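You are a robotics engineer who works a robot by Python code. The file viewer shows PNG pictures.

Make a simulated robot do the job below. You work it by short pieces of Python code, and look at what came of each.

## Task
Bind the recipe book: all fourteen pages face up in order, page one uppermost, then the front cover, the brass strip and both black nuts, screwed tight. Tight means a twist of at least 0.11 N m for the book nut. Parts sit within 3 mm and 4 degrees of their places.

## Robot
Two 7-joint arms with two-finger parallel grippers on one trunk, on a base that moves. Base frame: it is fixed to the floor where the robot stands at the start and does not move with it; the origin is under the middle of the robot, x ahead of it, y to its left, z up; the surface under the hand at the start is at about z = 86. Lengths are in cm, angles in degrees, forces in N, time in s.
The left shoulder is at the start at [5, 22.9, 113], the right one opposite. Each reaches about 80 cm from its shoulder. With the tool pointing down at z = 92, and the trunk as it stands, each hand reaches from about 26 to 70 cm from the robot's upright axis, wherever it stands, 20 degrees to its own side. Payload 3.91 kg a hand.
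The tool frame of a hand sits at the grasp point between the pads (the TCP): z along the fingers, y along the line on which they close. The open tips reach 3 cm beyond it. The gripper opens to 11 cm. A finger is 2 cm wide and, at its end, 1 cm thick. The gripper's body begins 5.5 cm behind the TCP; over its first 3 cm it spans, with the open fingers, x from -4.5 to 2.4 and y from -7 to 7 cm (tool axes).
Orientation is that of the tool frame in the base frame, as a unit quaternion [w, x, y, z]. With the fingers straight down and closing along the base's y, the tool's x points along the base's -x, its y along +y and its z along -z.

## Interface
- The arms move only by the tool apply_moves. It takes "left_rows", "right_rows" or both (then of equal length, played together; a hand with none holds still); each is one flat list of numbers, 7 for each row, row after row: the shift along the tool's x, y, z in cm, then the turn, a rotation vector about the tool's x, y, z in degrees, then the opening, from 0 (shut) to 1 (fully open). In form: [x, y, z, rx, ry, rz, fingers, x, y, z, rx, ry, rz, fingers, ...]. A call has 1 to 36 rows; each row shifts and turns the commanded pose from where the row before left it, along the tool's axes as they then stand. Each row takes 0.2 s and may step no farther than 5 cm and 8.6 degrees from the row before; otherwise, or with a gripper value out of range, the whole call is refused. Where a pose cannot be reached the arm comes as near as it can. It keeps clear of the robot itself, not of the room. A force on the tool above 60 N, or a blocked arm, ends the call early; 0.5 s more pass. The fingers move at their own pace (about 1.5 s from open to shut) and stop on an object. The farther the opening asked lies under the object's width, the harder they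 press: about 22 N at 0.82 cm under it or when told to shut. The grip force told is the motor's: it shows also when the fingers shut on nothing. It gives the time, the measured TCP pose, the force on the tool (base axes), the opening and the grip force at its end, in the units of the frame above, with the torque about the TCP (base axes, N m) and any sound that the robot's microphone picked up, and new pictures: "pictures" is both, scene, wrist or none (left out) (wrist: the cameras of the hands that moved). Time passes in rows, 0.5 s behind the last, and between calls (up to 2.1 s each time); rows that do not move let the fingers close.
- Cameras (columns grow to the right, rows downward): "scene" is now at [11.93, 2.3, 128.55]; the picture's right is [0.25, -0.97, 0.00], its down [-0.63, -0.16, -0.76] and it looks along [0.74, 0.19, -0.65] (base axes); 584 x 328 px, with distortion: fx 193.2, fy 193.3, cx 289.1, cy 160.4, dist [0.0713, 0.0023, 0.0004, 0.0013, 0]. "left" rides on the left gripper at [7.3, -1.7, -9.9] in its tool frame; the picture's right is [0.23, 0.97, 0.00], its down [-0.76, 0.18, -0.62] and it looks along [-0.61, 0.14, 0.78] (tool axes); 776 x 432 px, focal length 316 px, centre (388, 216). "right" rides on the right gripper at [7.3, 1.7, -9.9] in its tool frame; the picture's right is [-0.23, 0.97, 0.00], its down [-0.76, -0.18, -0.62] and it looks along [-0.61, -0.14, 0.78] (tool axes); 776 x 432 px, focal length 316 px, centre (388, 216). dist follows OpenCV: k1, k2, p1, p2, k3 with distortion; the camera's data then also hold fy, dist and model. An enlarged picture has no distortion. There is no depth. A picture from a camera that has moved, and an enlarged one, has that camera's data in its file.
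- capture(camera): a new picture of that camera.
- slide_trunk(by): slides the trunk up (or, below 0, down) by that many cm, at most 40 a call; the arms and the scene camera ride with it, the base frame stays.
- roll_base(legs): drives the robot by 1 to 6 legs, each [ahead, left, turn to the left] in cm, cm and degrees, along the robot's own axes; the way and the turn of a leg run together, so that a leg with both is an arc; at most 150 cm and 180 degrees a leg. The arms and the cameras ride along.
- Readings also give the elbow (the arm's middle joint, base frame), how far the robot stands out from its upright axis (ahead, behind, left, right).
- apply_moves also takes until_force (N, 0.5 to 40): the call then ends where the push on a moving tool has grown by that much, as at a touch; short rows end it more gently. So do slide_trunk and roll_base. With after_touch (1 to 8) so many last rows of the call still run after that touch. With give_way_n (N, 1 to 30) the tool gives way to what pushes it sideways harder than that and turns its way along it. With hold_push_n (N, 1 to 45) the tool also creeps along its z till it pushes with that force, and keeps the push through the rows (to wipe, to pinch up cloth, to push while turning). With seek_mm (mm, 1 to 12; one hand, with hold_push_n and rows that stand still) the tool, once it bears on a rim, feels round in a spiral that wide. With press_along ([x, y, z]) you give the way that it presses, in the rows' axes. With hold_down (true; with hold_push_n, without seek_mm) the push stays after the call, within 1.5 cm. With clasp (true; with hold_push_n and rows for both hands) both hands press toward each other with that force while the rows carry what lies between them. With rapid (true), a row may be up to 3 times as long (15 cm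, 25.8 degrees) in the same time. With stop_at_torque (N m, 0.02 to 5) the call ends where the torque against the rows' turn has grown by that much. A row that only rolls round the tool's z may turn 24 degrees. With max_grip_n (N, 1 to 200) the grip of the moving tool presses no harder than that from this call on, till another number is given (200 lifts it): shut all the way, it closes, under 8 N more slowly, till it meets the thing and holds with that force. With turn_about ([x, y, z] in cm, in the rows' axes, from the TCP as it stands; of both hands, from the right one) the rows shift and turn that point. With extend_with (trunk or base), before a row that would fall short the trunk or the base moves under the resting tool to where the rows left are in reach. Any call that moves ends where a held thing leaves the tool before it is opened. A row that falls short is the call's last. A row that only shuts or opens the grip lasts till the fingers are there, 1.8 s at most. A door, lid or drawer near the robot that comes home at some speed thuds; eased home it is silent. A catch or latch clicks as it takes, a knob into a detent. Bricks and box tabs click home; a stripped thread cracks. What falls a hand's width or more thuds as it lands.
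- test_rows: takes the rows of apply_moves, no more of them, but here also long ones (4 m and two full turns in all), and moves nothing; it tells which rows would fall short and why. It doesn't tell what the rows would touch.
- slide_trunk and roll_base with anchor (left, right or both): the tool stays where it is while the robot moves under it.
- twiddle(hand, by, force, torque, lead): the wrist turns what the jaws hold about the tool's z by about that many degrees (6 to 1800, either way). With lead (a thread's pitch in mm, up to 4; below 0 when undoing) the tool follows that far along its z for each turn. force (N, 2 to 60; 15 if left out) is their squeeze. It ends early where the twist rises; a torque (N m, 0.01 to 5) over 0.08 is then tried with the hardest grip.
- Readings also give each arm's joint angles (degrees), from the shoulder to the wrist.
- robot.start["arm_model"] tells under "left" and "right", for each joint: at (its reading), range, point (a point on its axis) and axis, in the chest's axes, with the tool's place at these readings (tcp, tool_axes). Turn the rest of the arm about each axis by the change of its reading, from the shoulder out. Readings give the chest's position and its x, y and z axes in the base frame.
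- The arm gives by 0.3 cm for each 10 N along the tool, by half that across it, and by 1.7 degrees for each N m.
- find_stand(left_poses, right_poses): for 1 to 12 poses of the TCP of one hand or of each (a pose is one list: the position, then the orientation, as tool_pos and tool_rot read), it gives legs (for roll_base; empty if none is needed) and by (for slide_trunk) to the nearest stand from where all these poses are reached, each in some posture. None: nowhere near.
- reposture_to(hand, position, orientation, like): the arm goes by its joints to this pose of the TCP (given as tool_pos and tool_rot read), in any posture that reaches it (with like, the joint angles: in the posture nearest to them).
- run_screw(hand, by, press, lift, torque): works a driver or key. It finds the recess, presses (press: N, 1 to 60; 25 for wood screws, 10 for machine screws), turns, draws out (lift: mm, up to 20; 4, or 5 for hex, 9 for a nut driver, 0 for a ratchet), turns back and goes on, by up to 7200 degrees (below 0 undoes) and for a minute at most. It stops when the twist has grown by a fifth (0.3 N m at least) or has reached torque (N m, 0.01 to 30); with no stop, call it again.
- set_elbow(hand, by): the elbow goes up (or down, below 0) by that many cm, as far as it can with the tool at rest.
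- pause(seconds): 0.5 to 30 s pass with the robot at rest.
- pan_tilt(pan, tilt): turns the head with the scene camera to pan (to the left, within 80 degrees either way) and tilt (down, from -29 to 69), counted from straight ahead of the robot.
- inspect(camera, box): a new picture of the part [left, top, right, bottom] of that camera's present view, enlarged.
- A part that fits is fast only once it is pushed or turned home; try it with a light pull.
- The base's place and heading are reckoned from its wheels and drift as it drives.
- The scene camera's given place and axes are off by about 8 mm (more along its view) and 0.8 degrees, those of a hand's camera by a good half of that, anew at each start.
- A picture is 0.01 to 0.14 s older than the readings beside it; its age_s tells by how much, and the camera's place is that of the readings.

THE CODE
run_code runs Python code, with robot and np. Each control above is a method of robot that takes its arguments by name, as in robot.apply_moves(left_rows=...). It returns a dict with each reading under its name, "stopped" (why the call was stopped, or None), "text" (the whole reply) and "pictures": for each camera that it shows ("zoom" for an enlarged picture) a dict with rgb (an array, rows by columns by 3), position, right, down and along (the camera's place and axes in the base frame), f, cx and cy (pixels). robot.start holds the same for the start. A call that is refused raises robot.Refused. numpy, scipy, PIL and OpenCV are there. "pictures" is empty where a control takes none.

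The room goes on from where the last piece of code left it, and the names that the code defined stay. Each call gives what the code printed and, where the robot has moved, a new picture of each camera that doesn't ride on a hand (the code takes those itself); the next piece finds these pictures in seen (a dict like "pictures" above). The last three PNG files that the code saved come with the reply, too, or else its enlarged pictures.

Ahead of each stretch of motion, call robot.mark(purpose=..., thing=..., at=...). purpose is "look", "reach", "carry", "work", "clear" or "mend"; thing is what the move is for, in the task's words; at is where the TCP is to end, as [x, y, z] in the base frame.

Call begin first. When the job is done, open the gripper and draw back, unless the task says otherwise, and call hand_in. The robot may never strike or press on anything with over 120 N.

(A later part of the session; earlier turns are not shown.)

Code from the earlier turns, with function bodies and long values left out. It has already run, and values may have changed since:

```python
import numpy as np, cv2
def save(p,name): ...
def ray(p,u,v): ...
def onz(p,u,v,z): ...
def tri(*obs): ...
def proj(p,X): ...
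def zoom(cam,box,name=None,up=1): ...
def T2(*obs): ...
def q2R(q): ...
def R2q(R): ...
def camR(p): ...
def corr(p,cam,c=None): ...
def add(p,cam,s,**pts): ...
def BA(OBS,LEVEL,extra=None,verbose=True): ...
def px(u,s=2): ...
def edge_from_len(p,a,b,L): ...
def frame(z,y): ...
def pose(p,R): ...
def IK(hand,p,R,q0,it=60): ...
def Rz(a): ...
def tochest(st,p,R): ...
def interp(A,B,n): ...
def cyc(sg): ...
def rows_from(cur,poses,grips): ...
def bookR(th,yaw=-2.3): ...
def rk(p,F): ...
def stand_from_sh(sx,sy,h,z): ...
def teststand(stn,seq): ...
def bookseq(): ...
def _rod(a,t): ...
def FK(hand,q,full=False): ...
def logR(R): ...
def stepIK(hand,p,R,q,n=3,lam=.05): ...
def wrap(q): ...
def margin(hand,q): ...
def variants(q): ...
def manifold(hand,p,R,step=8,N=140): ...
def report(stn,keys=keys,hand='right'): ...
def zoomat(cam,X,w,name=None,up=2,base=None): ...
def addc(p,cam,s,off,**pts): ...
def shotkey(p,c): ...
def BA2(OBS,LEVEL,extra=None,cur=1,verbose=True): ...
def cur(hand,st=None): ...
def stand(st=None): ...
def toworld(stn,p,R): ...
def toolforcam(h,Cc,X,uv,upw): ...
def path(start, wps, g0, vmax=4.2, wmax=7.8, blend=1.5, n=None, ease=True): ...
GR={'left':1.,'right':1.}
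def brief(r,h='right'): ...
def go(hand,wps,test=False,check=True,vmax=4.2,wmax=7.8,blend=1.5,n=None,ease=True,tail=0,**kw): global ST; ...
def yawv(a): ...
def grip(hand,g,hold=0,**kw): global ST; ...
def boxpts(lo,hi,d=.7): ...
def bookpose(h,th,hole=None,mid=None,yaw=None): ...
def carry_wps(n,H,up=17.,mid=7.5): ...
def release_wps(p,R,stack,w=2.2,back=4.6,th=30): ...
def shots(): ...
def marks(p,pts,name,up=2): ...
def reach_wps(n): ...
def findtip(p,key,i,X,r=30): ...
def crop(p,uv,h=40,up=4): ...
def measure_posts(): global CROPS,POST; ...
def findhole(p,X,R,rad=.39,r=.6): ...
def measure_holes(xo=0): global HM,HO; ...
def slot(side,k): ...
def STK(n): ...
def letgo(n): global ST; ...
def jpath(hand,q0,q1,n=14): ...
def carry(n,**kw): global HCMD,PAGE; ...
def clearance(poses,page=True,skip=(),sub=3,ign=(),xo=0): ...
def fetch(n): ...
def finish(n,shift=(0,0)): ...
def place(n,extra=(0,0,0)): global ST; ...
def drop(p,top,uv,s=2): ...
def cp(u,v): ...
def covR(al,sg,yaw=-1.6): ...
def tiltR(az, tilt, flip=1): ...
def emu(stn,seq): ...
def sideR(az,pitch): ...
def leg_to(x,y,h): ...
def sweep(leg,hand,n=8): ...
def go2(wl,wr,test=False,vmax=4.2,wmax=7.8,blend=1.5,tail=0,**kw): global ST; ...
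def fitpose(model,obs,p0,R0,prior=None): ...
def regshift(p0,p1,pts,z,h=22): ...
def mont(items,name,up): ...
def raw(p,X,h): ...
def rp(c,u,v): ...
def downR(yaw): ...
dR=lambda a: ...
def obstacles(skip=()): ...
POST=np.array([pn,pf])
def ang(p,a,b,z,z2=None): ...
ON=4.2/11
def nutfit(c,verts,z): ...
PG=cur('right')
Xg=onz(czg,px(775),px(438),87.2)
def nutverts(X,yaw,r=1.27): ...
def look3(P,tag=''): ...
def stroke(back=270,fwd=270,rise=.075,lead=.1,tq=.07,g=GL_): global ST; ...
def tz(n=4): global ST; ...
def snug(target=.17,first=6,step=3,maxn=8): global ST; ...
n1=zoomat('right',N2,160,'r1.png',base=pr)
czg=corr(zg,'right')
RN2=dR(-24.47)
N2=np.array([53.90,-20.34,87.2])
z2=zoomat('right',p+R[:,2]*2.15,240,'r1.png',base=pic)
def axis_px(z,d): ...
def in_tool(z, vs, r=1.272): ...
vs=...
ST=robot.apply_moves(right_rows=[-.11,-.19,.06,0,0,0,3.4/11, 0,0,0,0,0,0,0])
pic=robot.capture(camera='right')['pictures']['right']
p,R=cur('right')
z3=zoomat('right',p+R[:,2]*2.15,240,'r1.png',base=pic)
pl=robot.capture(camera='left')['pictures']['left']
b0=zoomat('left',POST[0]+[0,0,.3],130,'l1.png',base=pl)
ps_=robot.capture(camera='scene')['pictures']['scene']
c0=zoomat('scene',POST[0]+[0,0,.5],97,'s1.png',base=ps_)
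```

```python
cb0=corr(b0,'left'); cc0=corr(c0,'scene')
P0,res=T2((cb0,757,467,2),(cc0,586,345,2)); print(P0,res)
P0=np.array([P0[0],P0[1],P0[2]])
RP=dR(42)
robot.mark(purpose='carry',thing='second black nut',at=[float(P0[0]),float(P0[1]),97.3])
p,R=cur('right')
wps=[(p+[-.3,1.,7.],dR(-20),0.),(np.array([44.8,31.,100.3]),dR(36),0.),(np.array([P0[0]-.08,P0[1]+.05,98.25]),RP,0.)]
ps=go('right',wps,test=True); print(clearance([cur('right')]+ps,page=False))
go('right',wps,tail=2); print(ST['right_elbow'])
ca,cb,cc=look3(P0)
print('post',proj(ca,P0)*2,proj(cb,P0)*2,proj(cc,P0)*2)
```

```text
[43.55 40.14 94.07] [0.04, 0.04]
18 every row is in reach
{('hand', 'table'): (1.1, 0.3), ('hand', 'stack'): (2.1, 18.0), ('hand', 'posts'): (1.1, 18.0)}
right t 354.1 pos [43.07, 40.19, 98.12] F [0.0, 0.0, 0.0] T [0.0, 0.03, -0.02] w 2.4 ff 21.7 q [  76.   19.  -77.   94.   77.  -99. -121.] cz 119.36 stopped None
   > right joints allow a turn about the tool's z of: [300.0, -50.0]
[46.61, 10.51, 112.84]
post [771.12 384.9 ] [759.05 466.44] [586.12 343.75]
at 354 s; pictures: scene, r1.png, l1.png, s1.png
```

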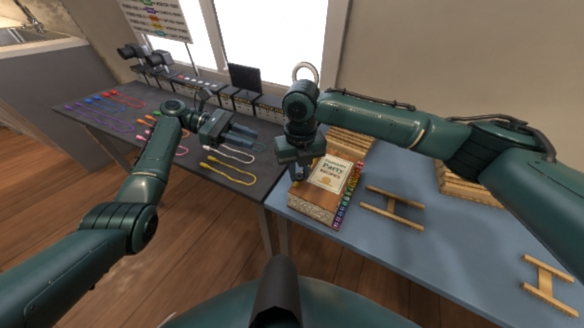

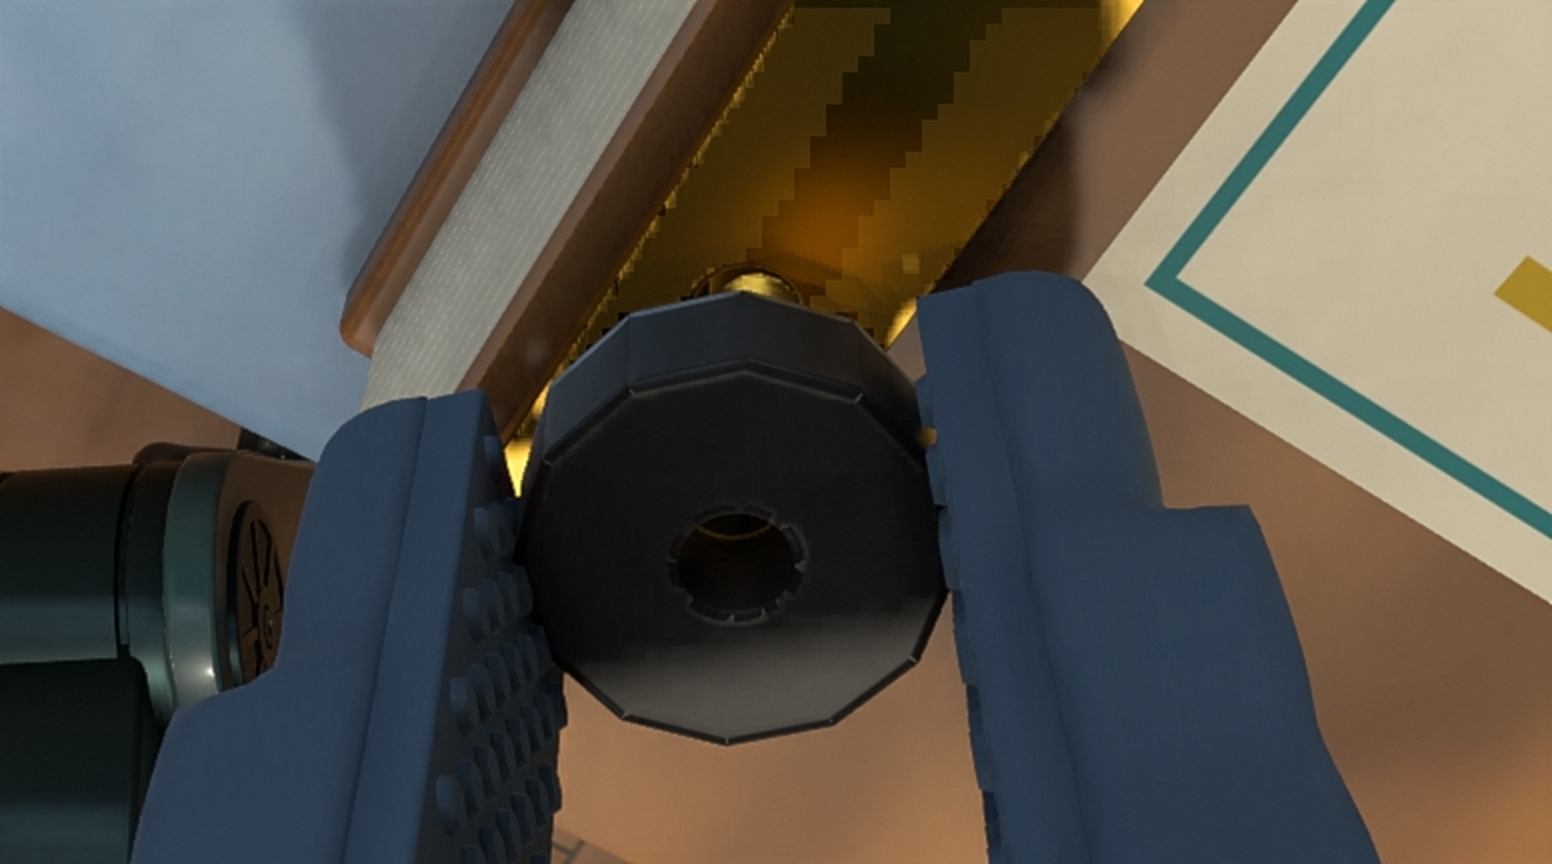

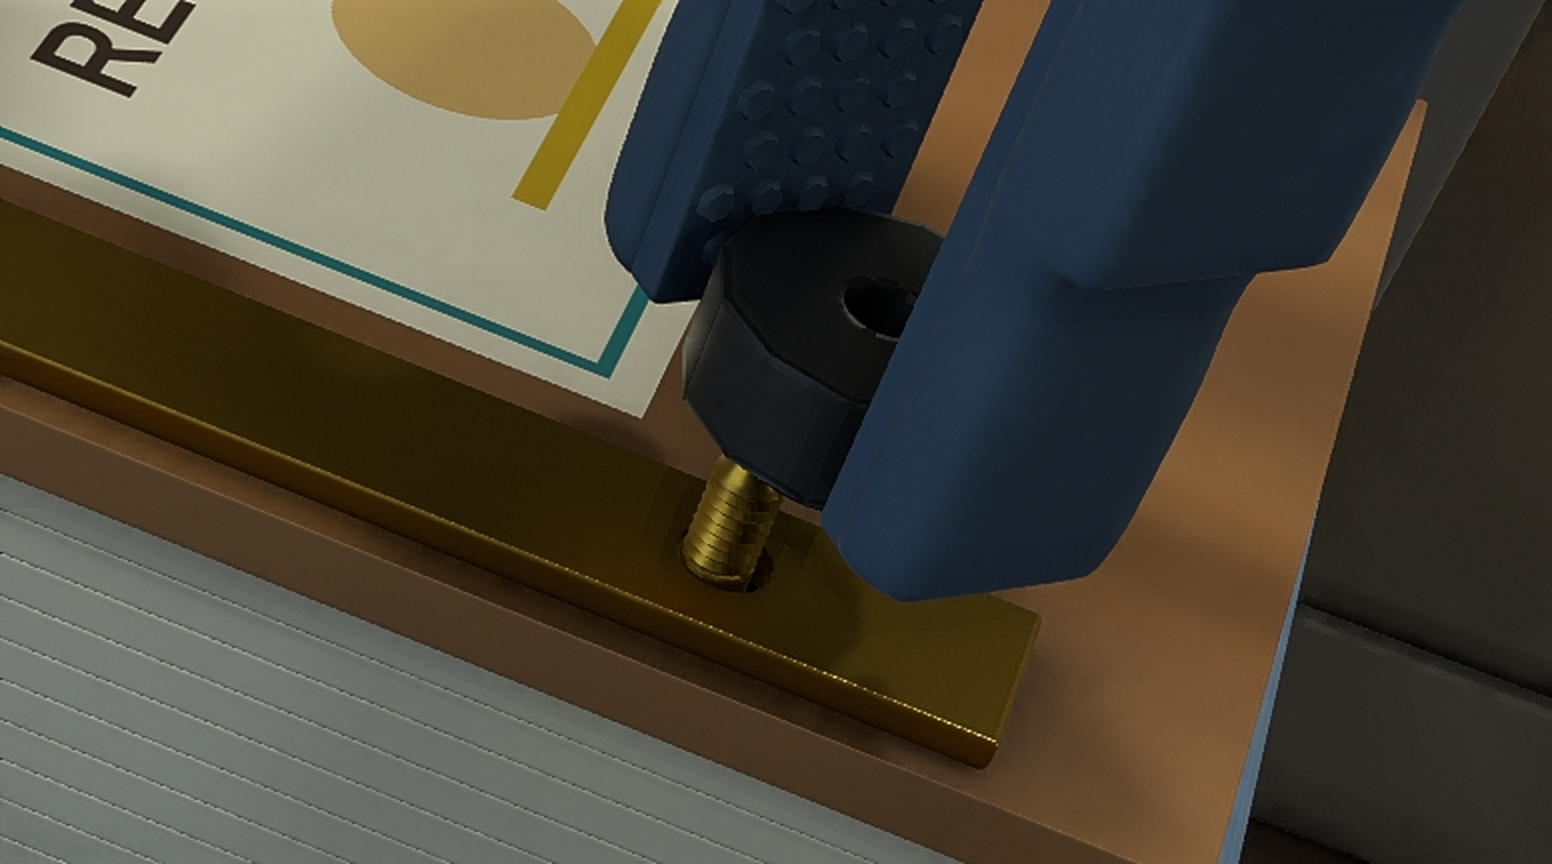

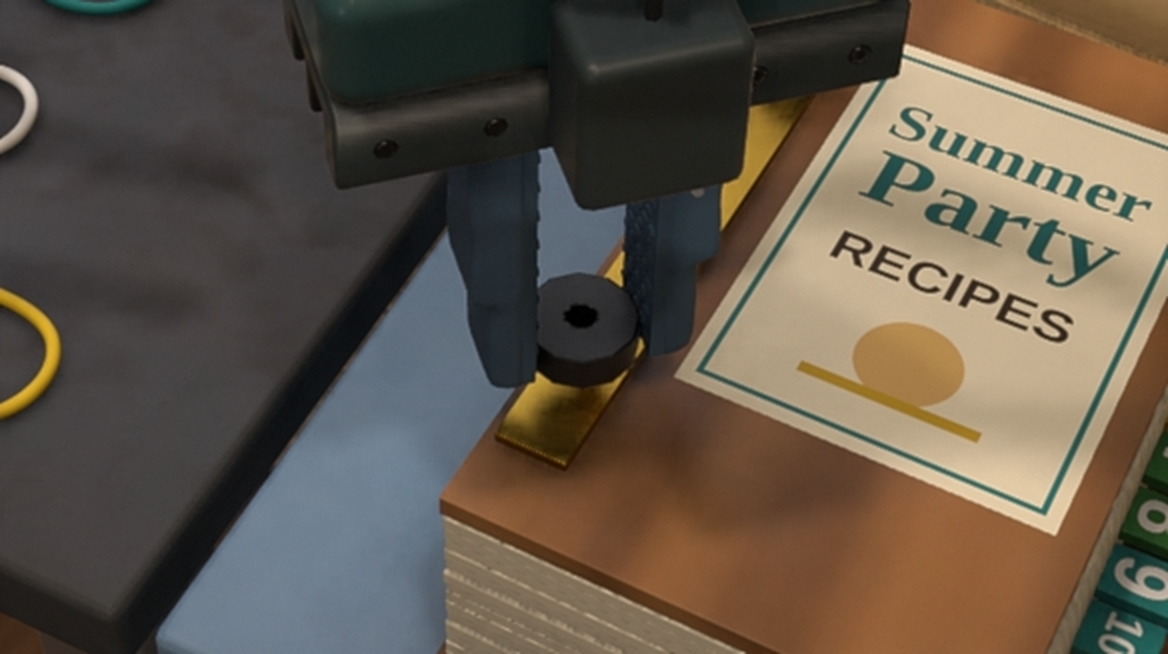

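```python
Xp,r1=T2((cb,756,462,2),(cc,586,347,2)); Xn,r2=T2((cb,890,309,2),(cc,581,316,2))
print(Xp,r1,Xn,r2,'offset',Xn-Xp)
# right camera: nut against the stud's foot
o,d=ray(ca,px(737),px(566)); Xr=o+d/np.linalg.norm(d)*14.1; print(Xr, 'foot',onz(ca,px(758),px(318),Xr[2]-(Xn-Xp)[2]-.82))
V=nutverts(Xn,42)
for k in range(12): print(k,np.round(proj(cb,V[k])*2-proj(cb,Xn)*2+[890,309]))
```

```text
[43.55 40.11 94.04] [0.05, 0.05] [43.08 40.07 95.58] [0.03, 0.03] offset [-0.47 -0.04  1.54]
[43.2  40.21 95.8 ] foot [43.65 40.28 93.44]
0 [773. 353.]
1 [850. 399.]
2 [939. 419.]
3 [1013.  410.]
4 [1052.  373.]
5 [1048.  321.]
6 [1002.  267.]
7 [928. 224.]
8 [844. 204.]
9 [771. 211.]
10 [729. 245.]
11 [729. 297.]
at 354 s; pictures: none, as the robot has not moved
```

```python
p,R=cur('right')
robot.mark(purpose='carry',thing='second black nut',at=[float(p[0]+.46),float(p[1]+.05),97.3])
go('right',[(p+[.46,.05,-.1],RP,0.)],tail=1)
ca,cb,cc=look3(P0)
```

```text
right t 354.7 pos [43.61, 40.07, 97.89] F [0.2, 0.7, 0.0] T [-0.01, 0.02, 0.02] w 2.4 ff 22.1 q [  76.   19.  -77.   93.   77.  -99. -122.] cz 119.36 stopped None
   > right joints allow a turn about the tool's z of: [300.0, -50.0]
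at 355 s; pictures: scene, r1.png, l1.png, s1.png
```

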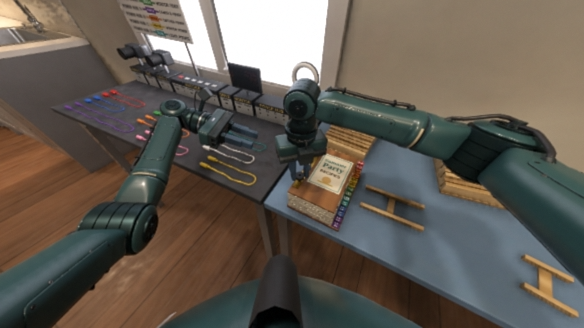

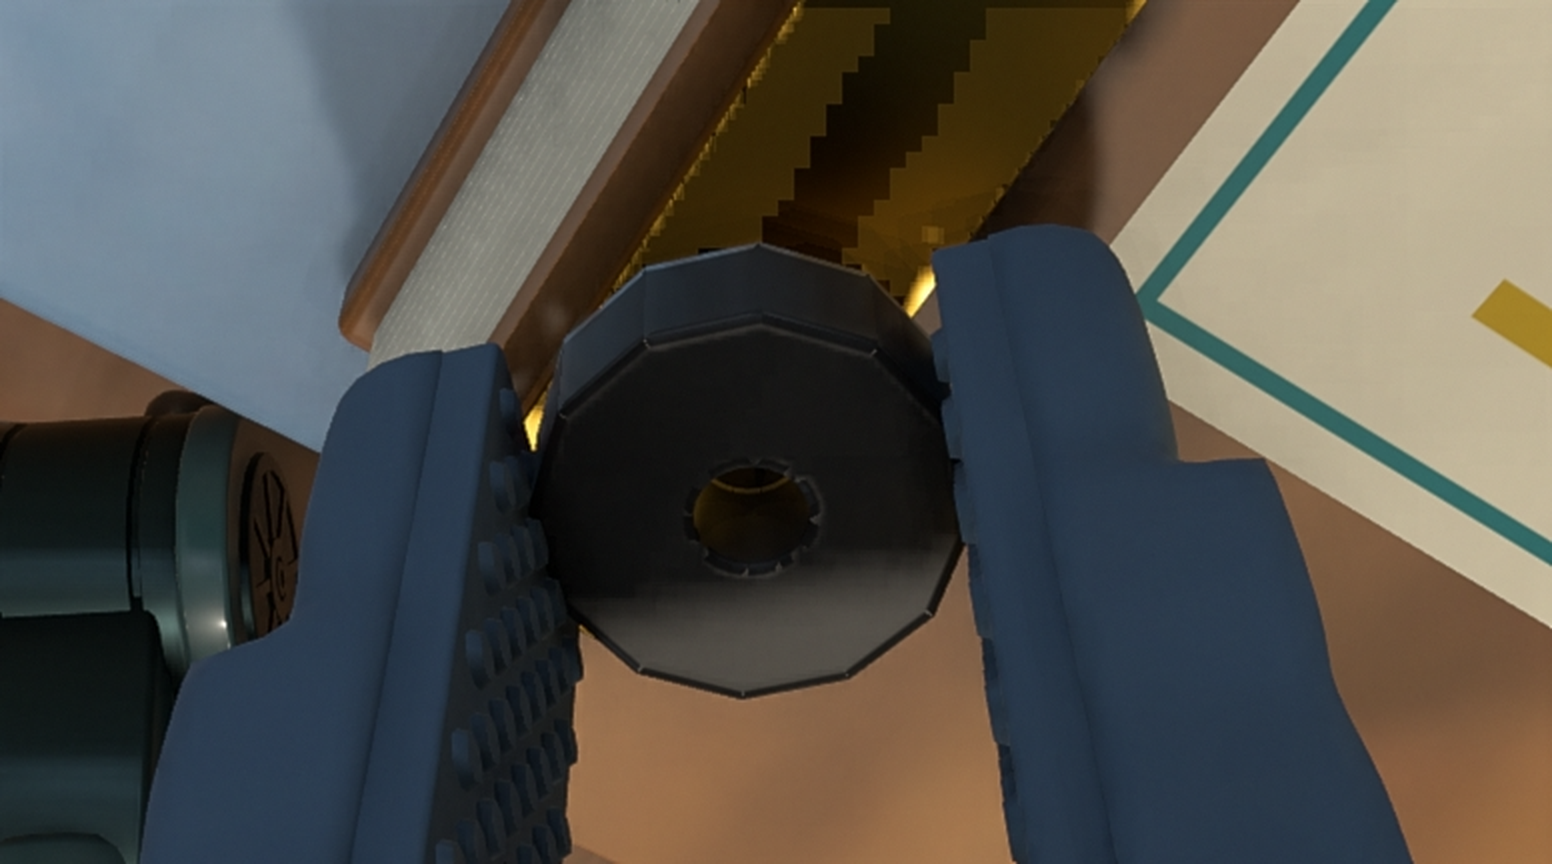

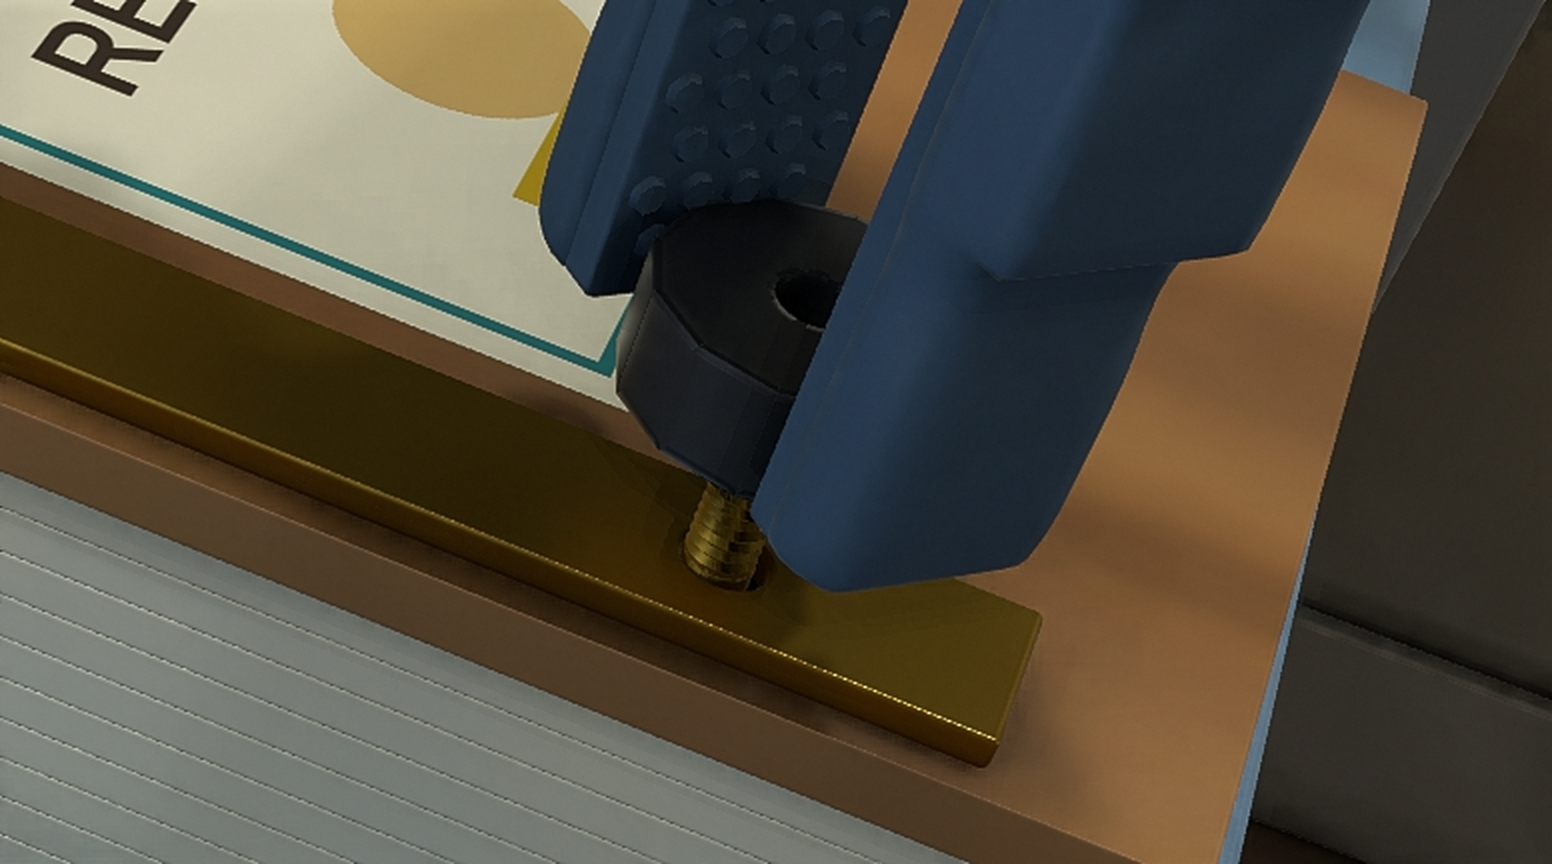

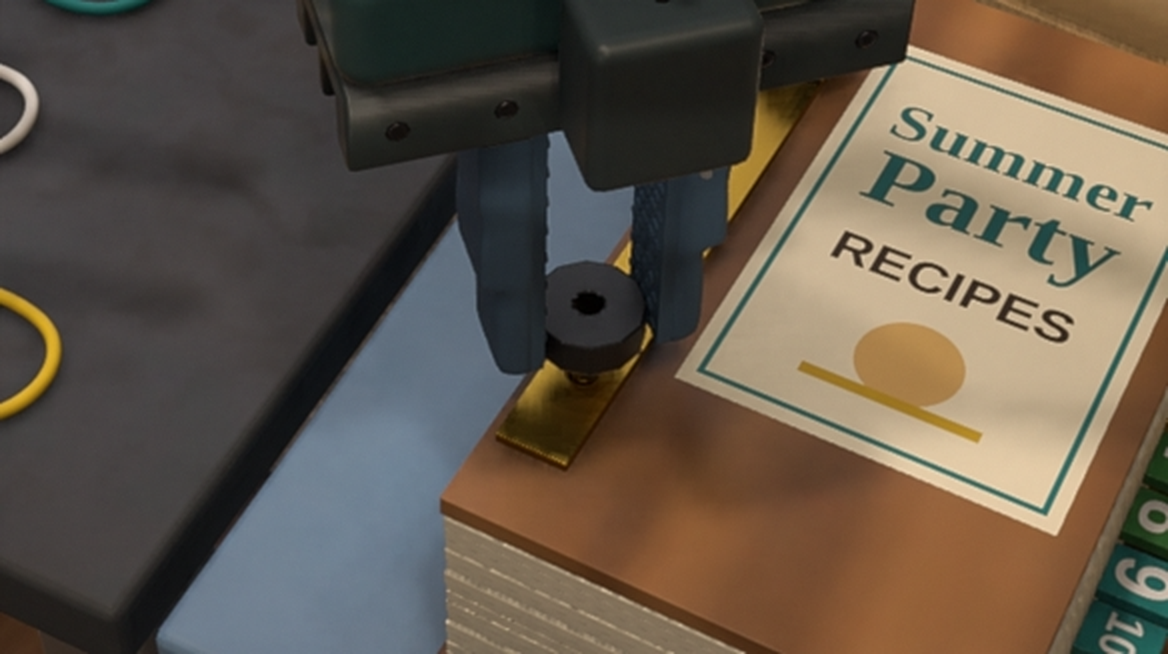

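```python
Xp,r1=T2((cb,757,461,2),(cc,586,347,2)); Xn,r2=T2((cb,820,299,2),(cc,589,304,2))
off=Xn-Xp; print(off,r1,r2)
if np.linalg.norm(off[:2])<.12:
    p,R=cur('right'); d=R.T@np.array([-off[0],-off[1],0])
    rows=[d[0],d[1],.15,0,0,0,0]+[0,0,.15,0,0,0,0]*6
    ST=robot.apply_moves(right_rows=[float(x) for x in rows],until_force=3); brief(ST,'right')
    ca,cb,cc=look3(P0)
```

```text
[ 0.03 -0.01  1.42] [0.06, 0.06] [0.05, 0.05]
right t 356.3 pos [43.48, 40.27, 97.41] F [0.2, 0.1, 1.4] T [0.02, -0.01, 0.01] w 2.37 ff 22.2 q [  76.   19.  -77.   93.   77.  -99. -122.] cz 119.36 stopped stopped in row 6 (right hand): the force on the tool changed by as much as was asked; the commanded pose now lies on the row's line, as far along as the tool got
   > right joints allow a turn about the tool's z of: [300.0, -50.0]
   > stopped in row 6 (right hand): the force on the tool changed by as much as was asked; the commanded pose now lies on the row's line, as far along as the tool got
at 356 s; pictures: scene, r1.png, l1.png, s1.png
```

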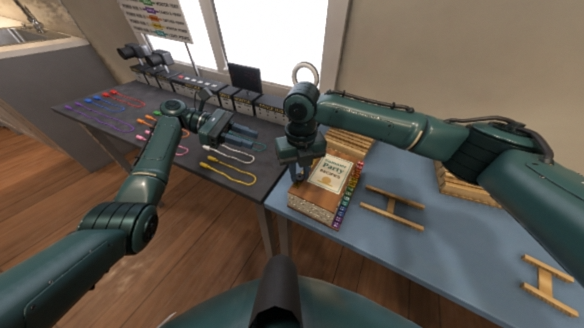

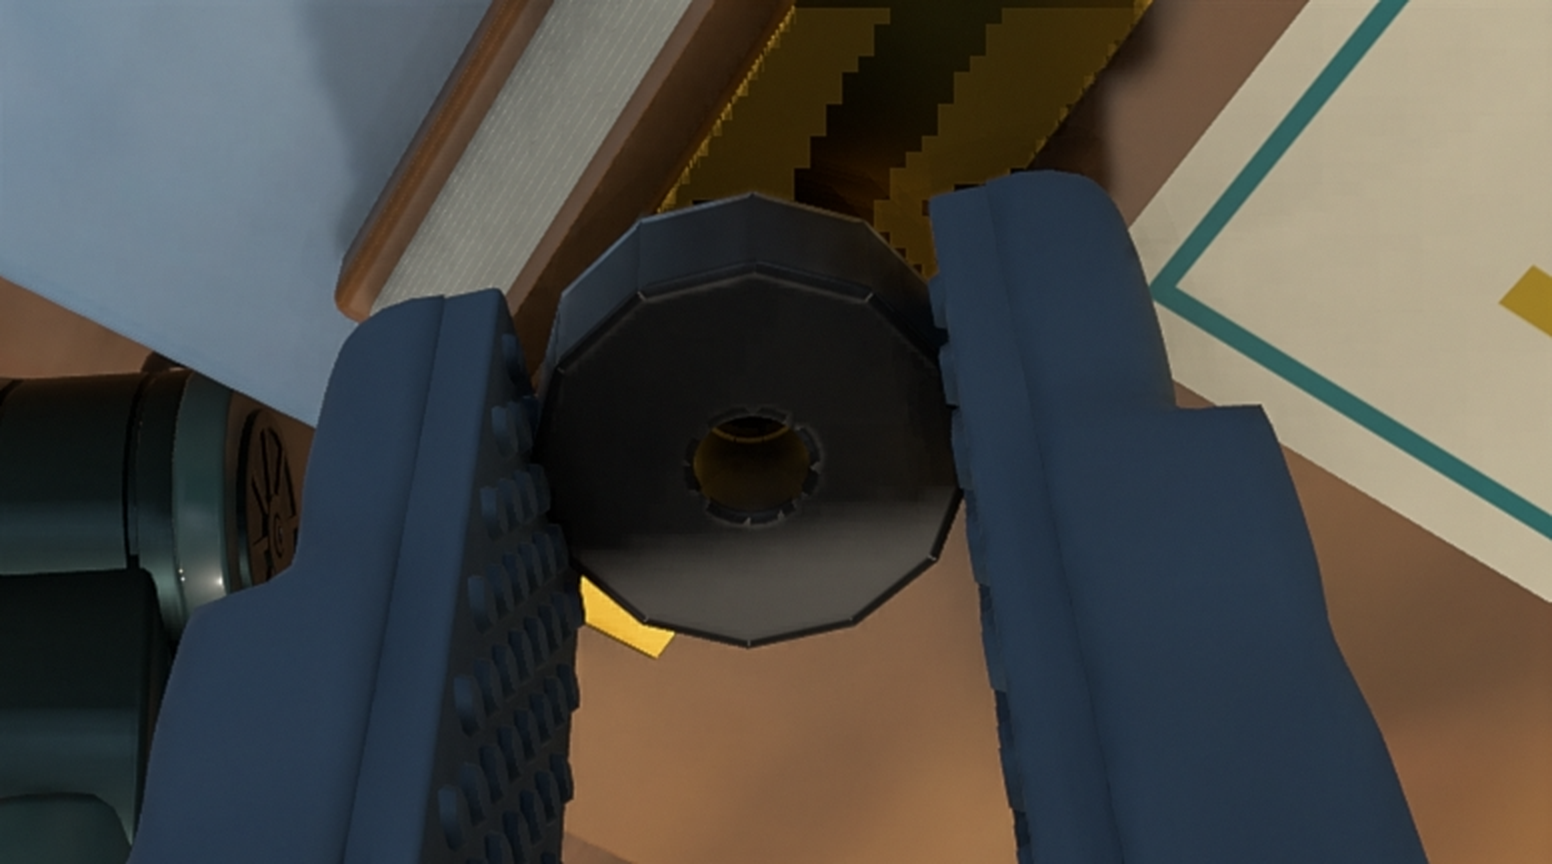

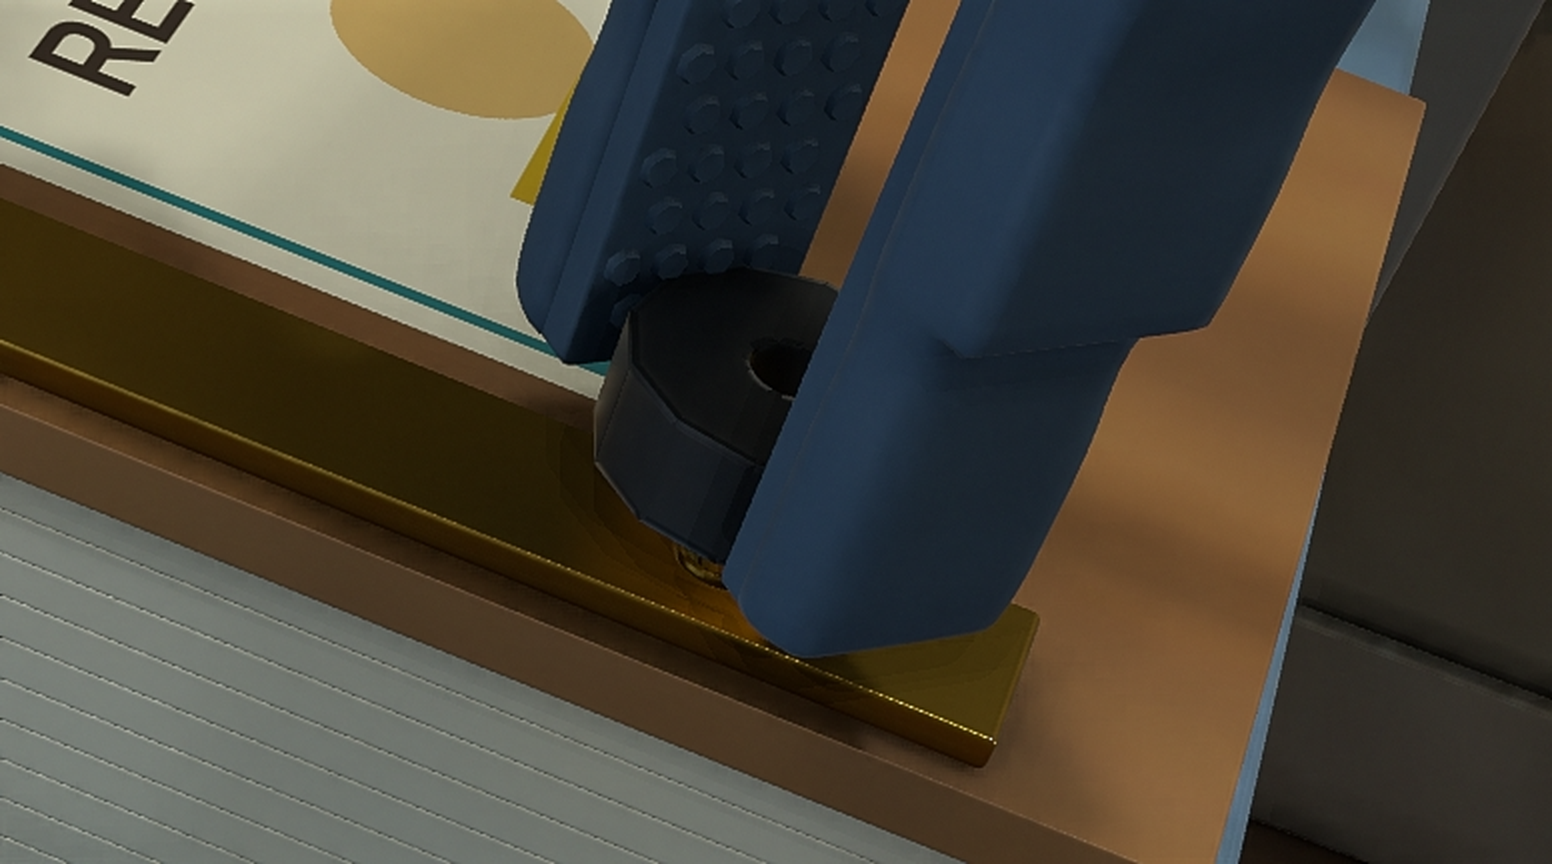

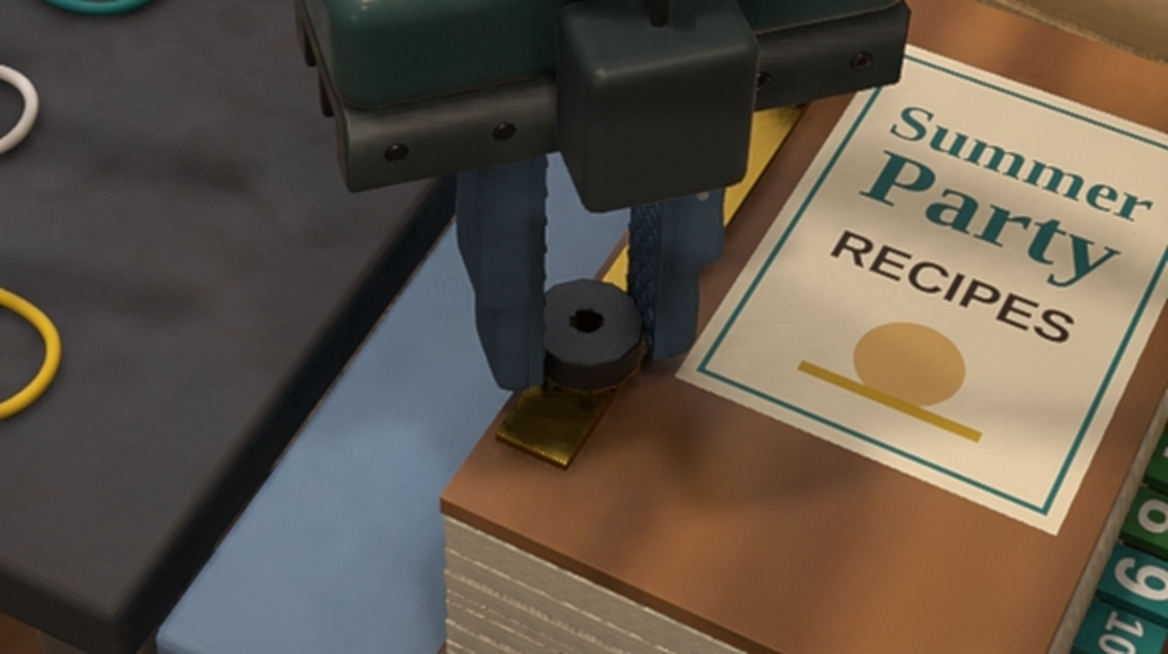

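```python
robot.mark(purpose='work',thing='second black nut',at=[43.5,40.2,97.0])
rows=[]
for a in [11.25]+[22.5]*11+[11.25]: rows+=[0,0,0,0,0,a,0]
print(robot.test_rows(right_rows=rows)['text'])
ST=robot.apply_moves(right_rows=rows,hold_push_n=4,stop_at_torque=0.15); brief(ST,'right'); print(ST['right_elbow'])
ca,cb,cc=look3(P0)
```

```text
every row is in reach
right t 359.6 pos [43.49, 40.37, 97.31] F [-0.1, 2.1, 3.7] T [0.09, 0.09, 0.02] w 2.34 ff 22.2 q [  58.   11.  -53.   93.   56. -116.  139.] cz 119.36 stopped None
   > right joints allow a turn about the tool's z of: [30.0, -320.0]
[42.72, 12.86, 103.9]
at 360 s; pictures: scene, r1.png, l1.png, s1.png
```

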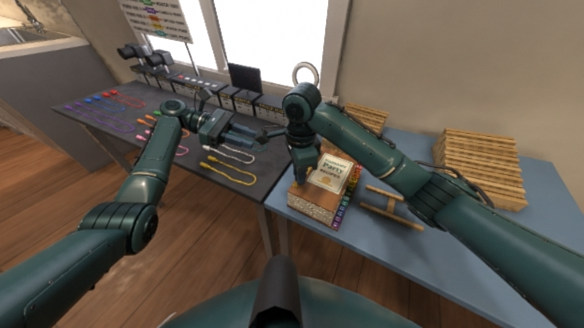

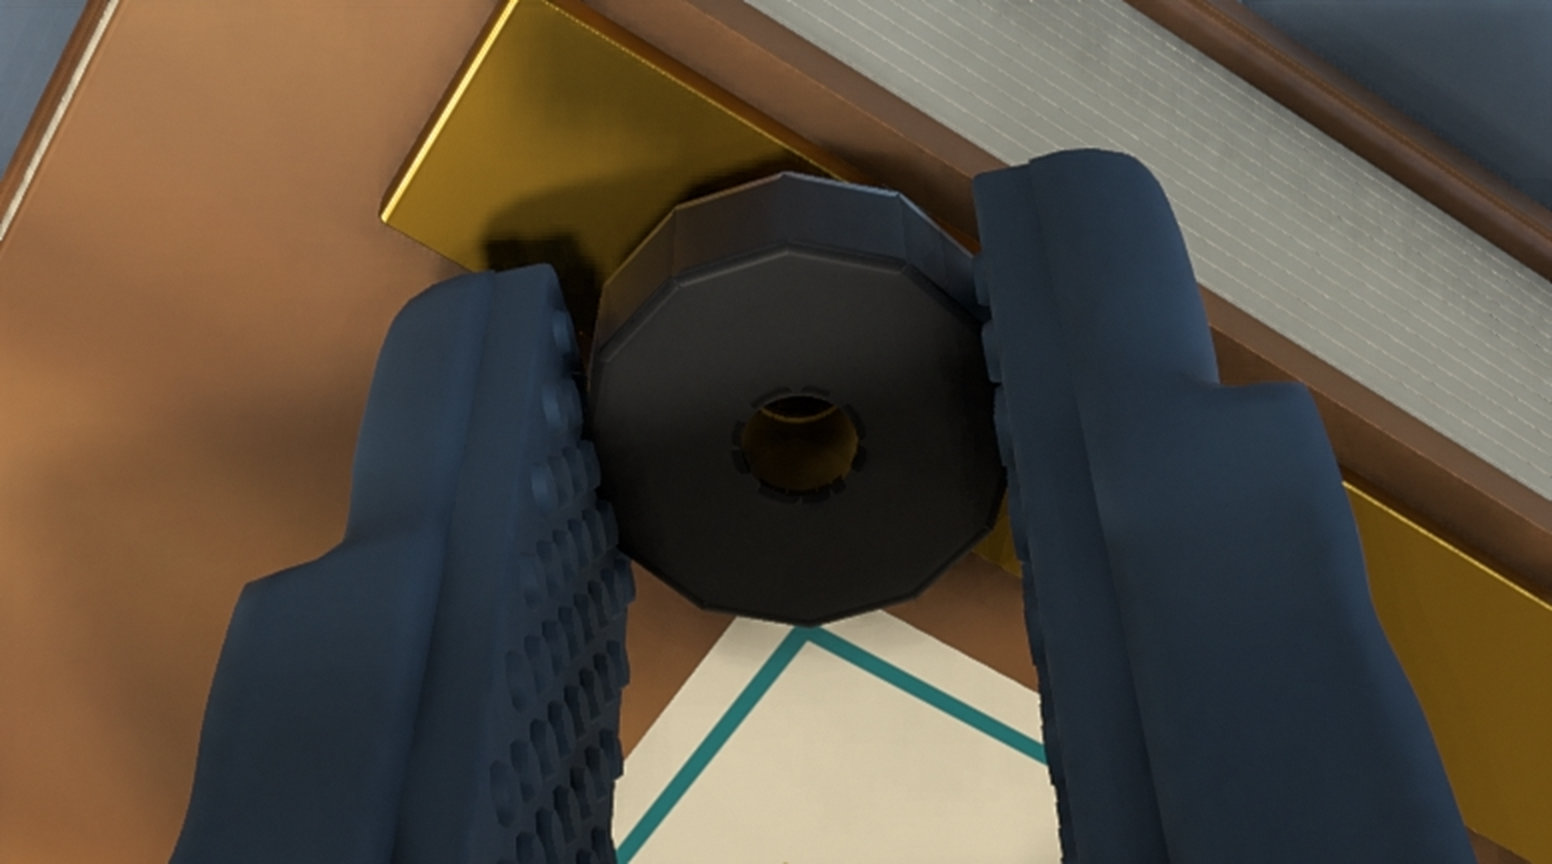

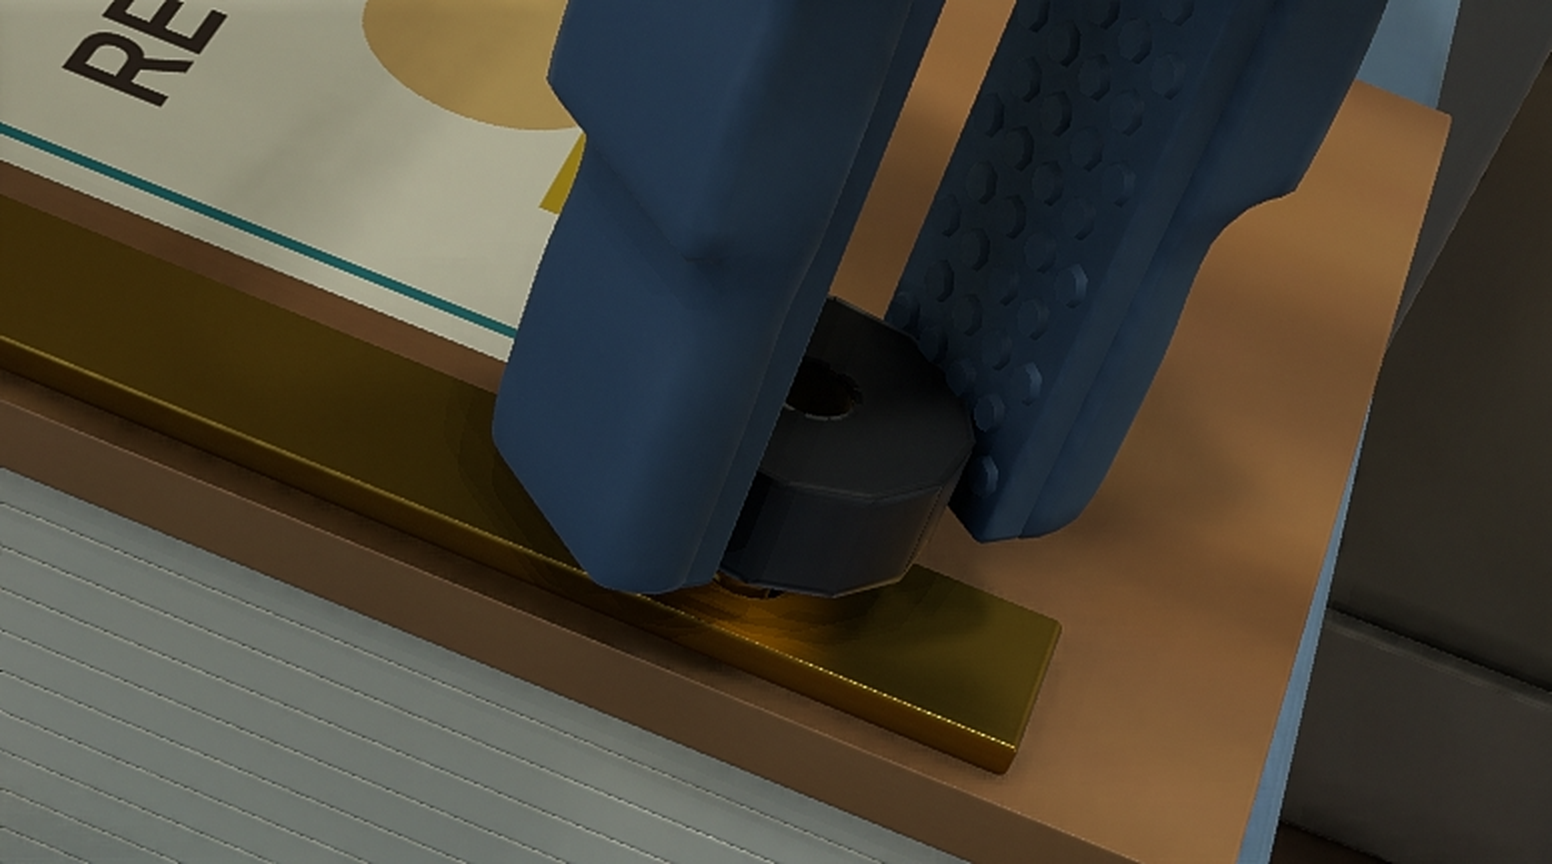

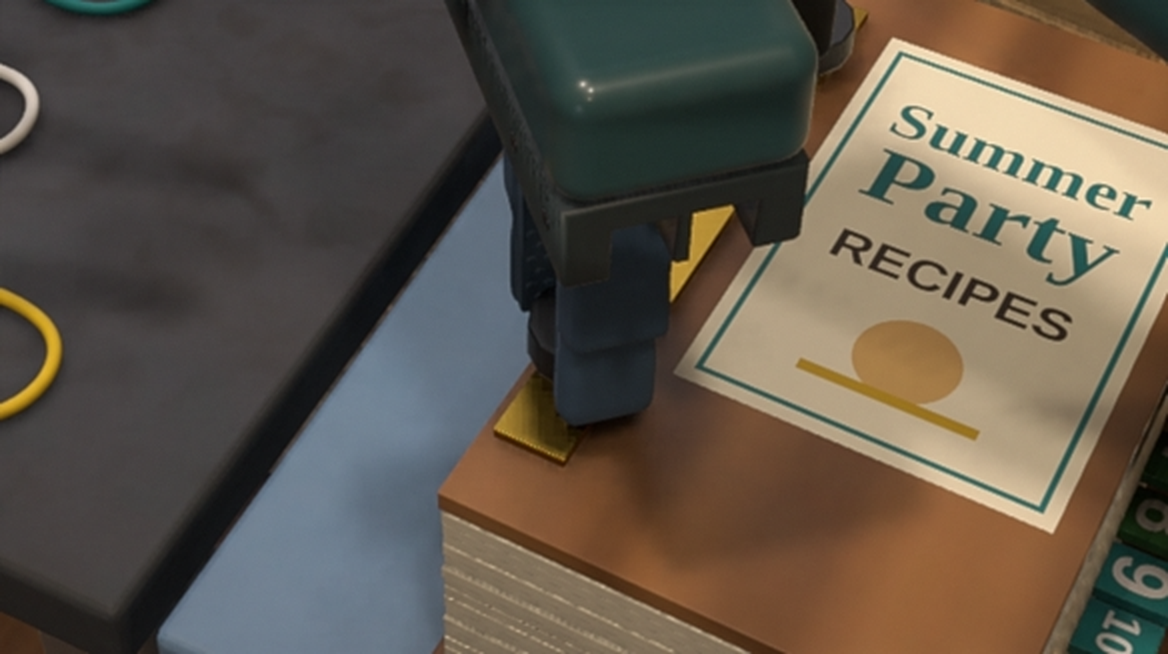

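```python
robot.mark(purpose='work',thing='second black nut',at=[43.5,40.25,97.0])
for i in range(3):
    ok=stroke(back=300 if i==0 else 270,rise=.08 if i==0 else .02)
    if not ok: break
print(i,ok)
ca,cb,cc=look3(P0)
```

```text
right t 364.4 pos [43.56, 40.19, 97.35] F [0.5, 0.3, 0.5] T [-0.03, 0.0, 0.02] w 2.48 ff 12.5 q [  82.   20.  -86.   93.   83.  -92. -152.] cz 119.63 stopped None
   > right joints allow a turn about the tool's z of: [330.0, -20.0]
right t 367.5 pos [43.53, 40.32, 97.17] F [0.8, -0.3, 4.2] T [0.02, -0.03, -0.02] w 2.48 ff 12.8 q [  73.   18.  -74.   92.   74. -100.  117.] cz 119.67 stopped None
   > right joints allow a turn about the tool's z of: [60.0, -290.0]
   elbow [46.28, 10.97, 111.06]
right t 371.6 pos [43.5, 40.21, 97.16] F [1.2, -0.4, 1.0] T [-0.03, -0.02, 0.02] w 2.47 ff 13.3 q [  83.   20.  -87.   93.   84.  -91. -151.] cz 119.42 stopped None
   > right joints allow a turn about the tool's z of: [330.0, -20.0]
right t 374.6 pos [43.63, 40.21, 97.08] F [-1.3, 2.7, 2.3] T [0.13, 0.03, 0.02] w 2.47 ff 12.9 q [  74.   19.  -75.   92.   75. -101.  117.] cz 119.13 stopped None
   > right joints allow a turn about the tool's z of: [60.0, -290.0]
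   elbow [46.31, 10.61, 111.27]
right t 378.7 pos [43.6, 40.28, 97.04] F [0.3, 0.0, 0.5] T [-0.02, -0.02, 0.01] w 2.47 ff 12.6 q [  83.   20.  -88.   93.   84.  -90. -151.] cz 119.51 stopped None
   > right joints allow a turn about the tool's z of: [330.0, -20.0]
right t 381.7 pos [43.69, 40.29, 96.98] F [1.6, -0.9, 2.9] T [0.03, 0.01, 0.03] w 2.46 ff 12.7 q [  73.   19.  -75.   92.   74. -100.  117.] cz 119.37 stopped None
   > right joints allow a turn about the tool's z of: [60.0, -290.0]
   elbow [46.15, 10.95, 111.45]
2 True
at 382 s; pictures: scene, r1.png, l1.png, s1.png
```

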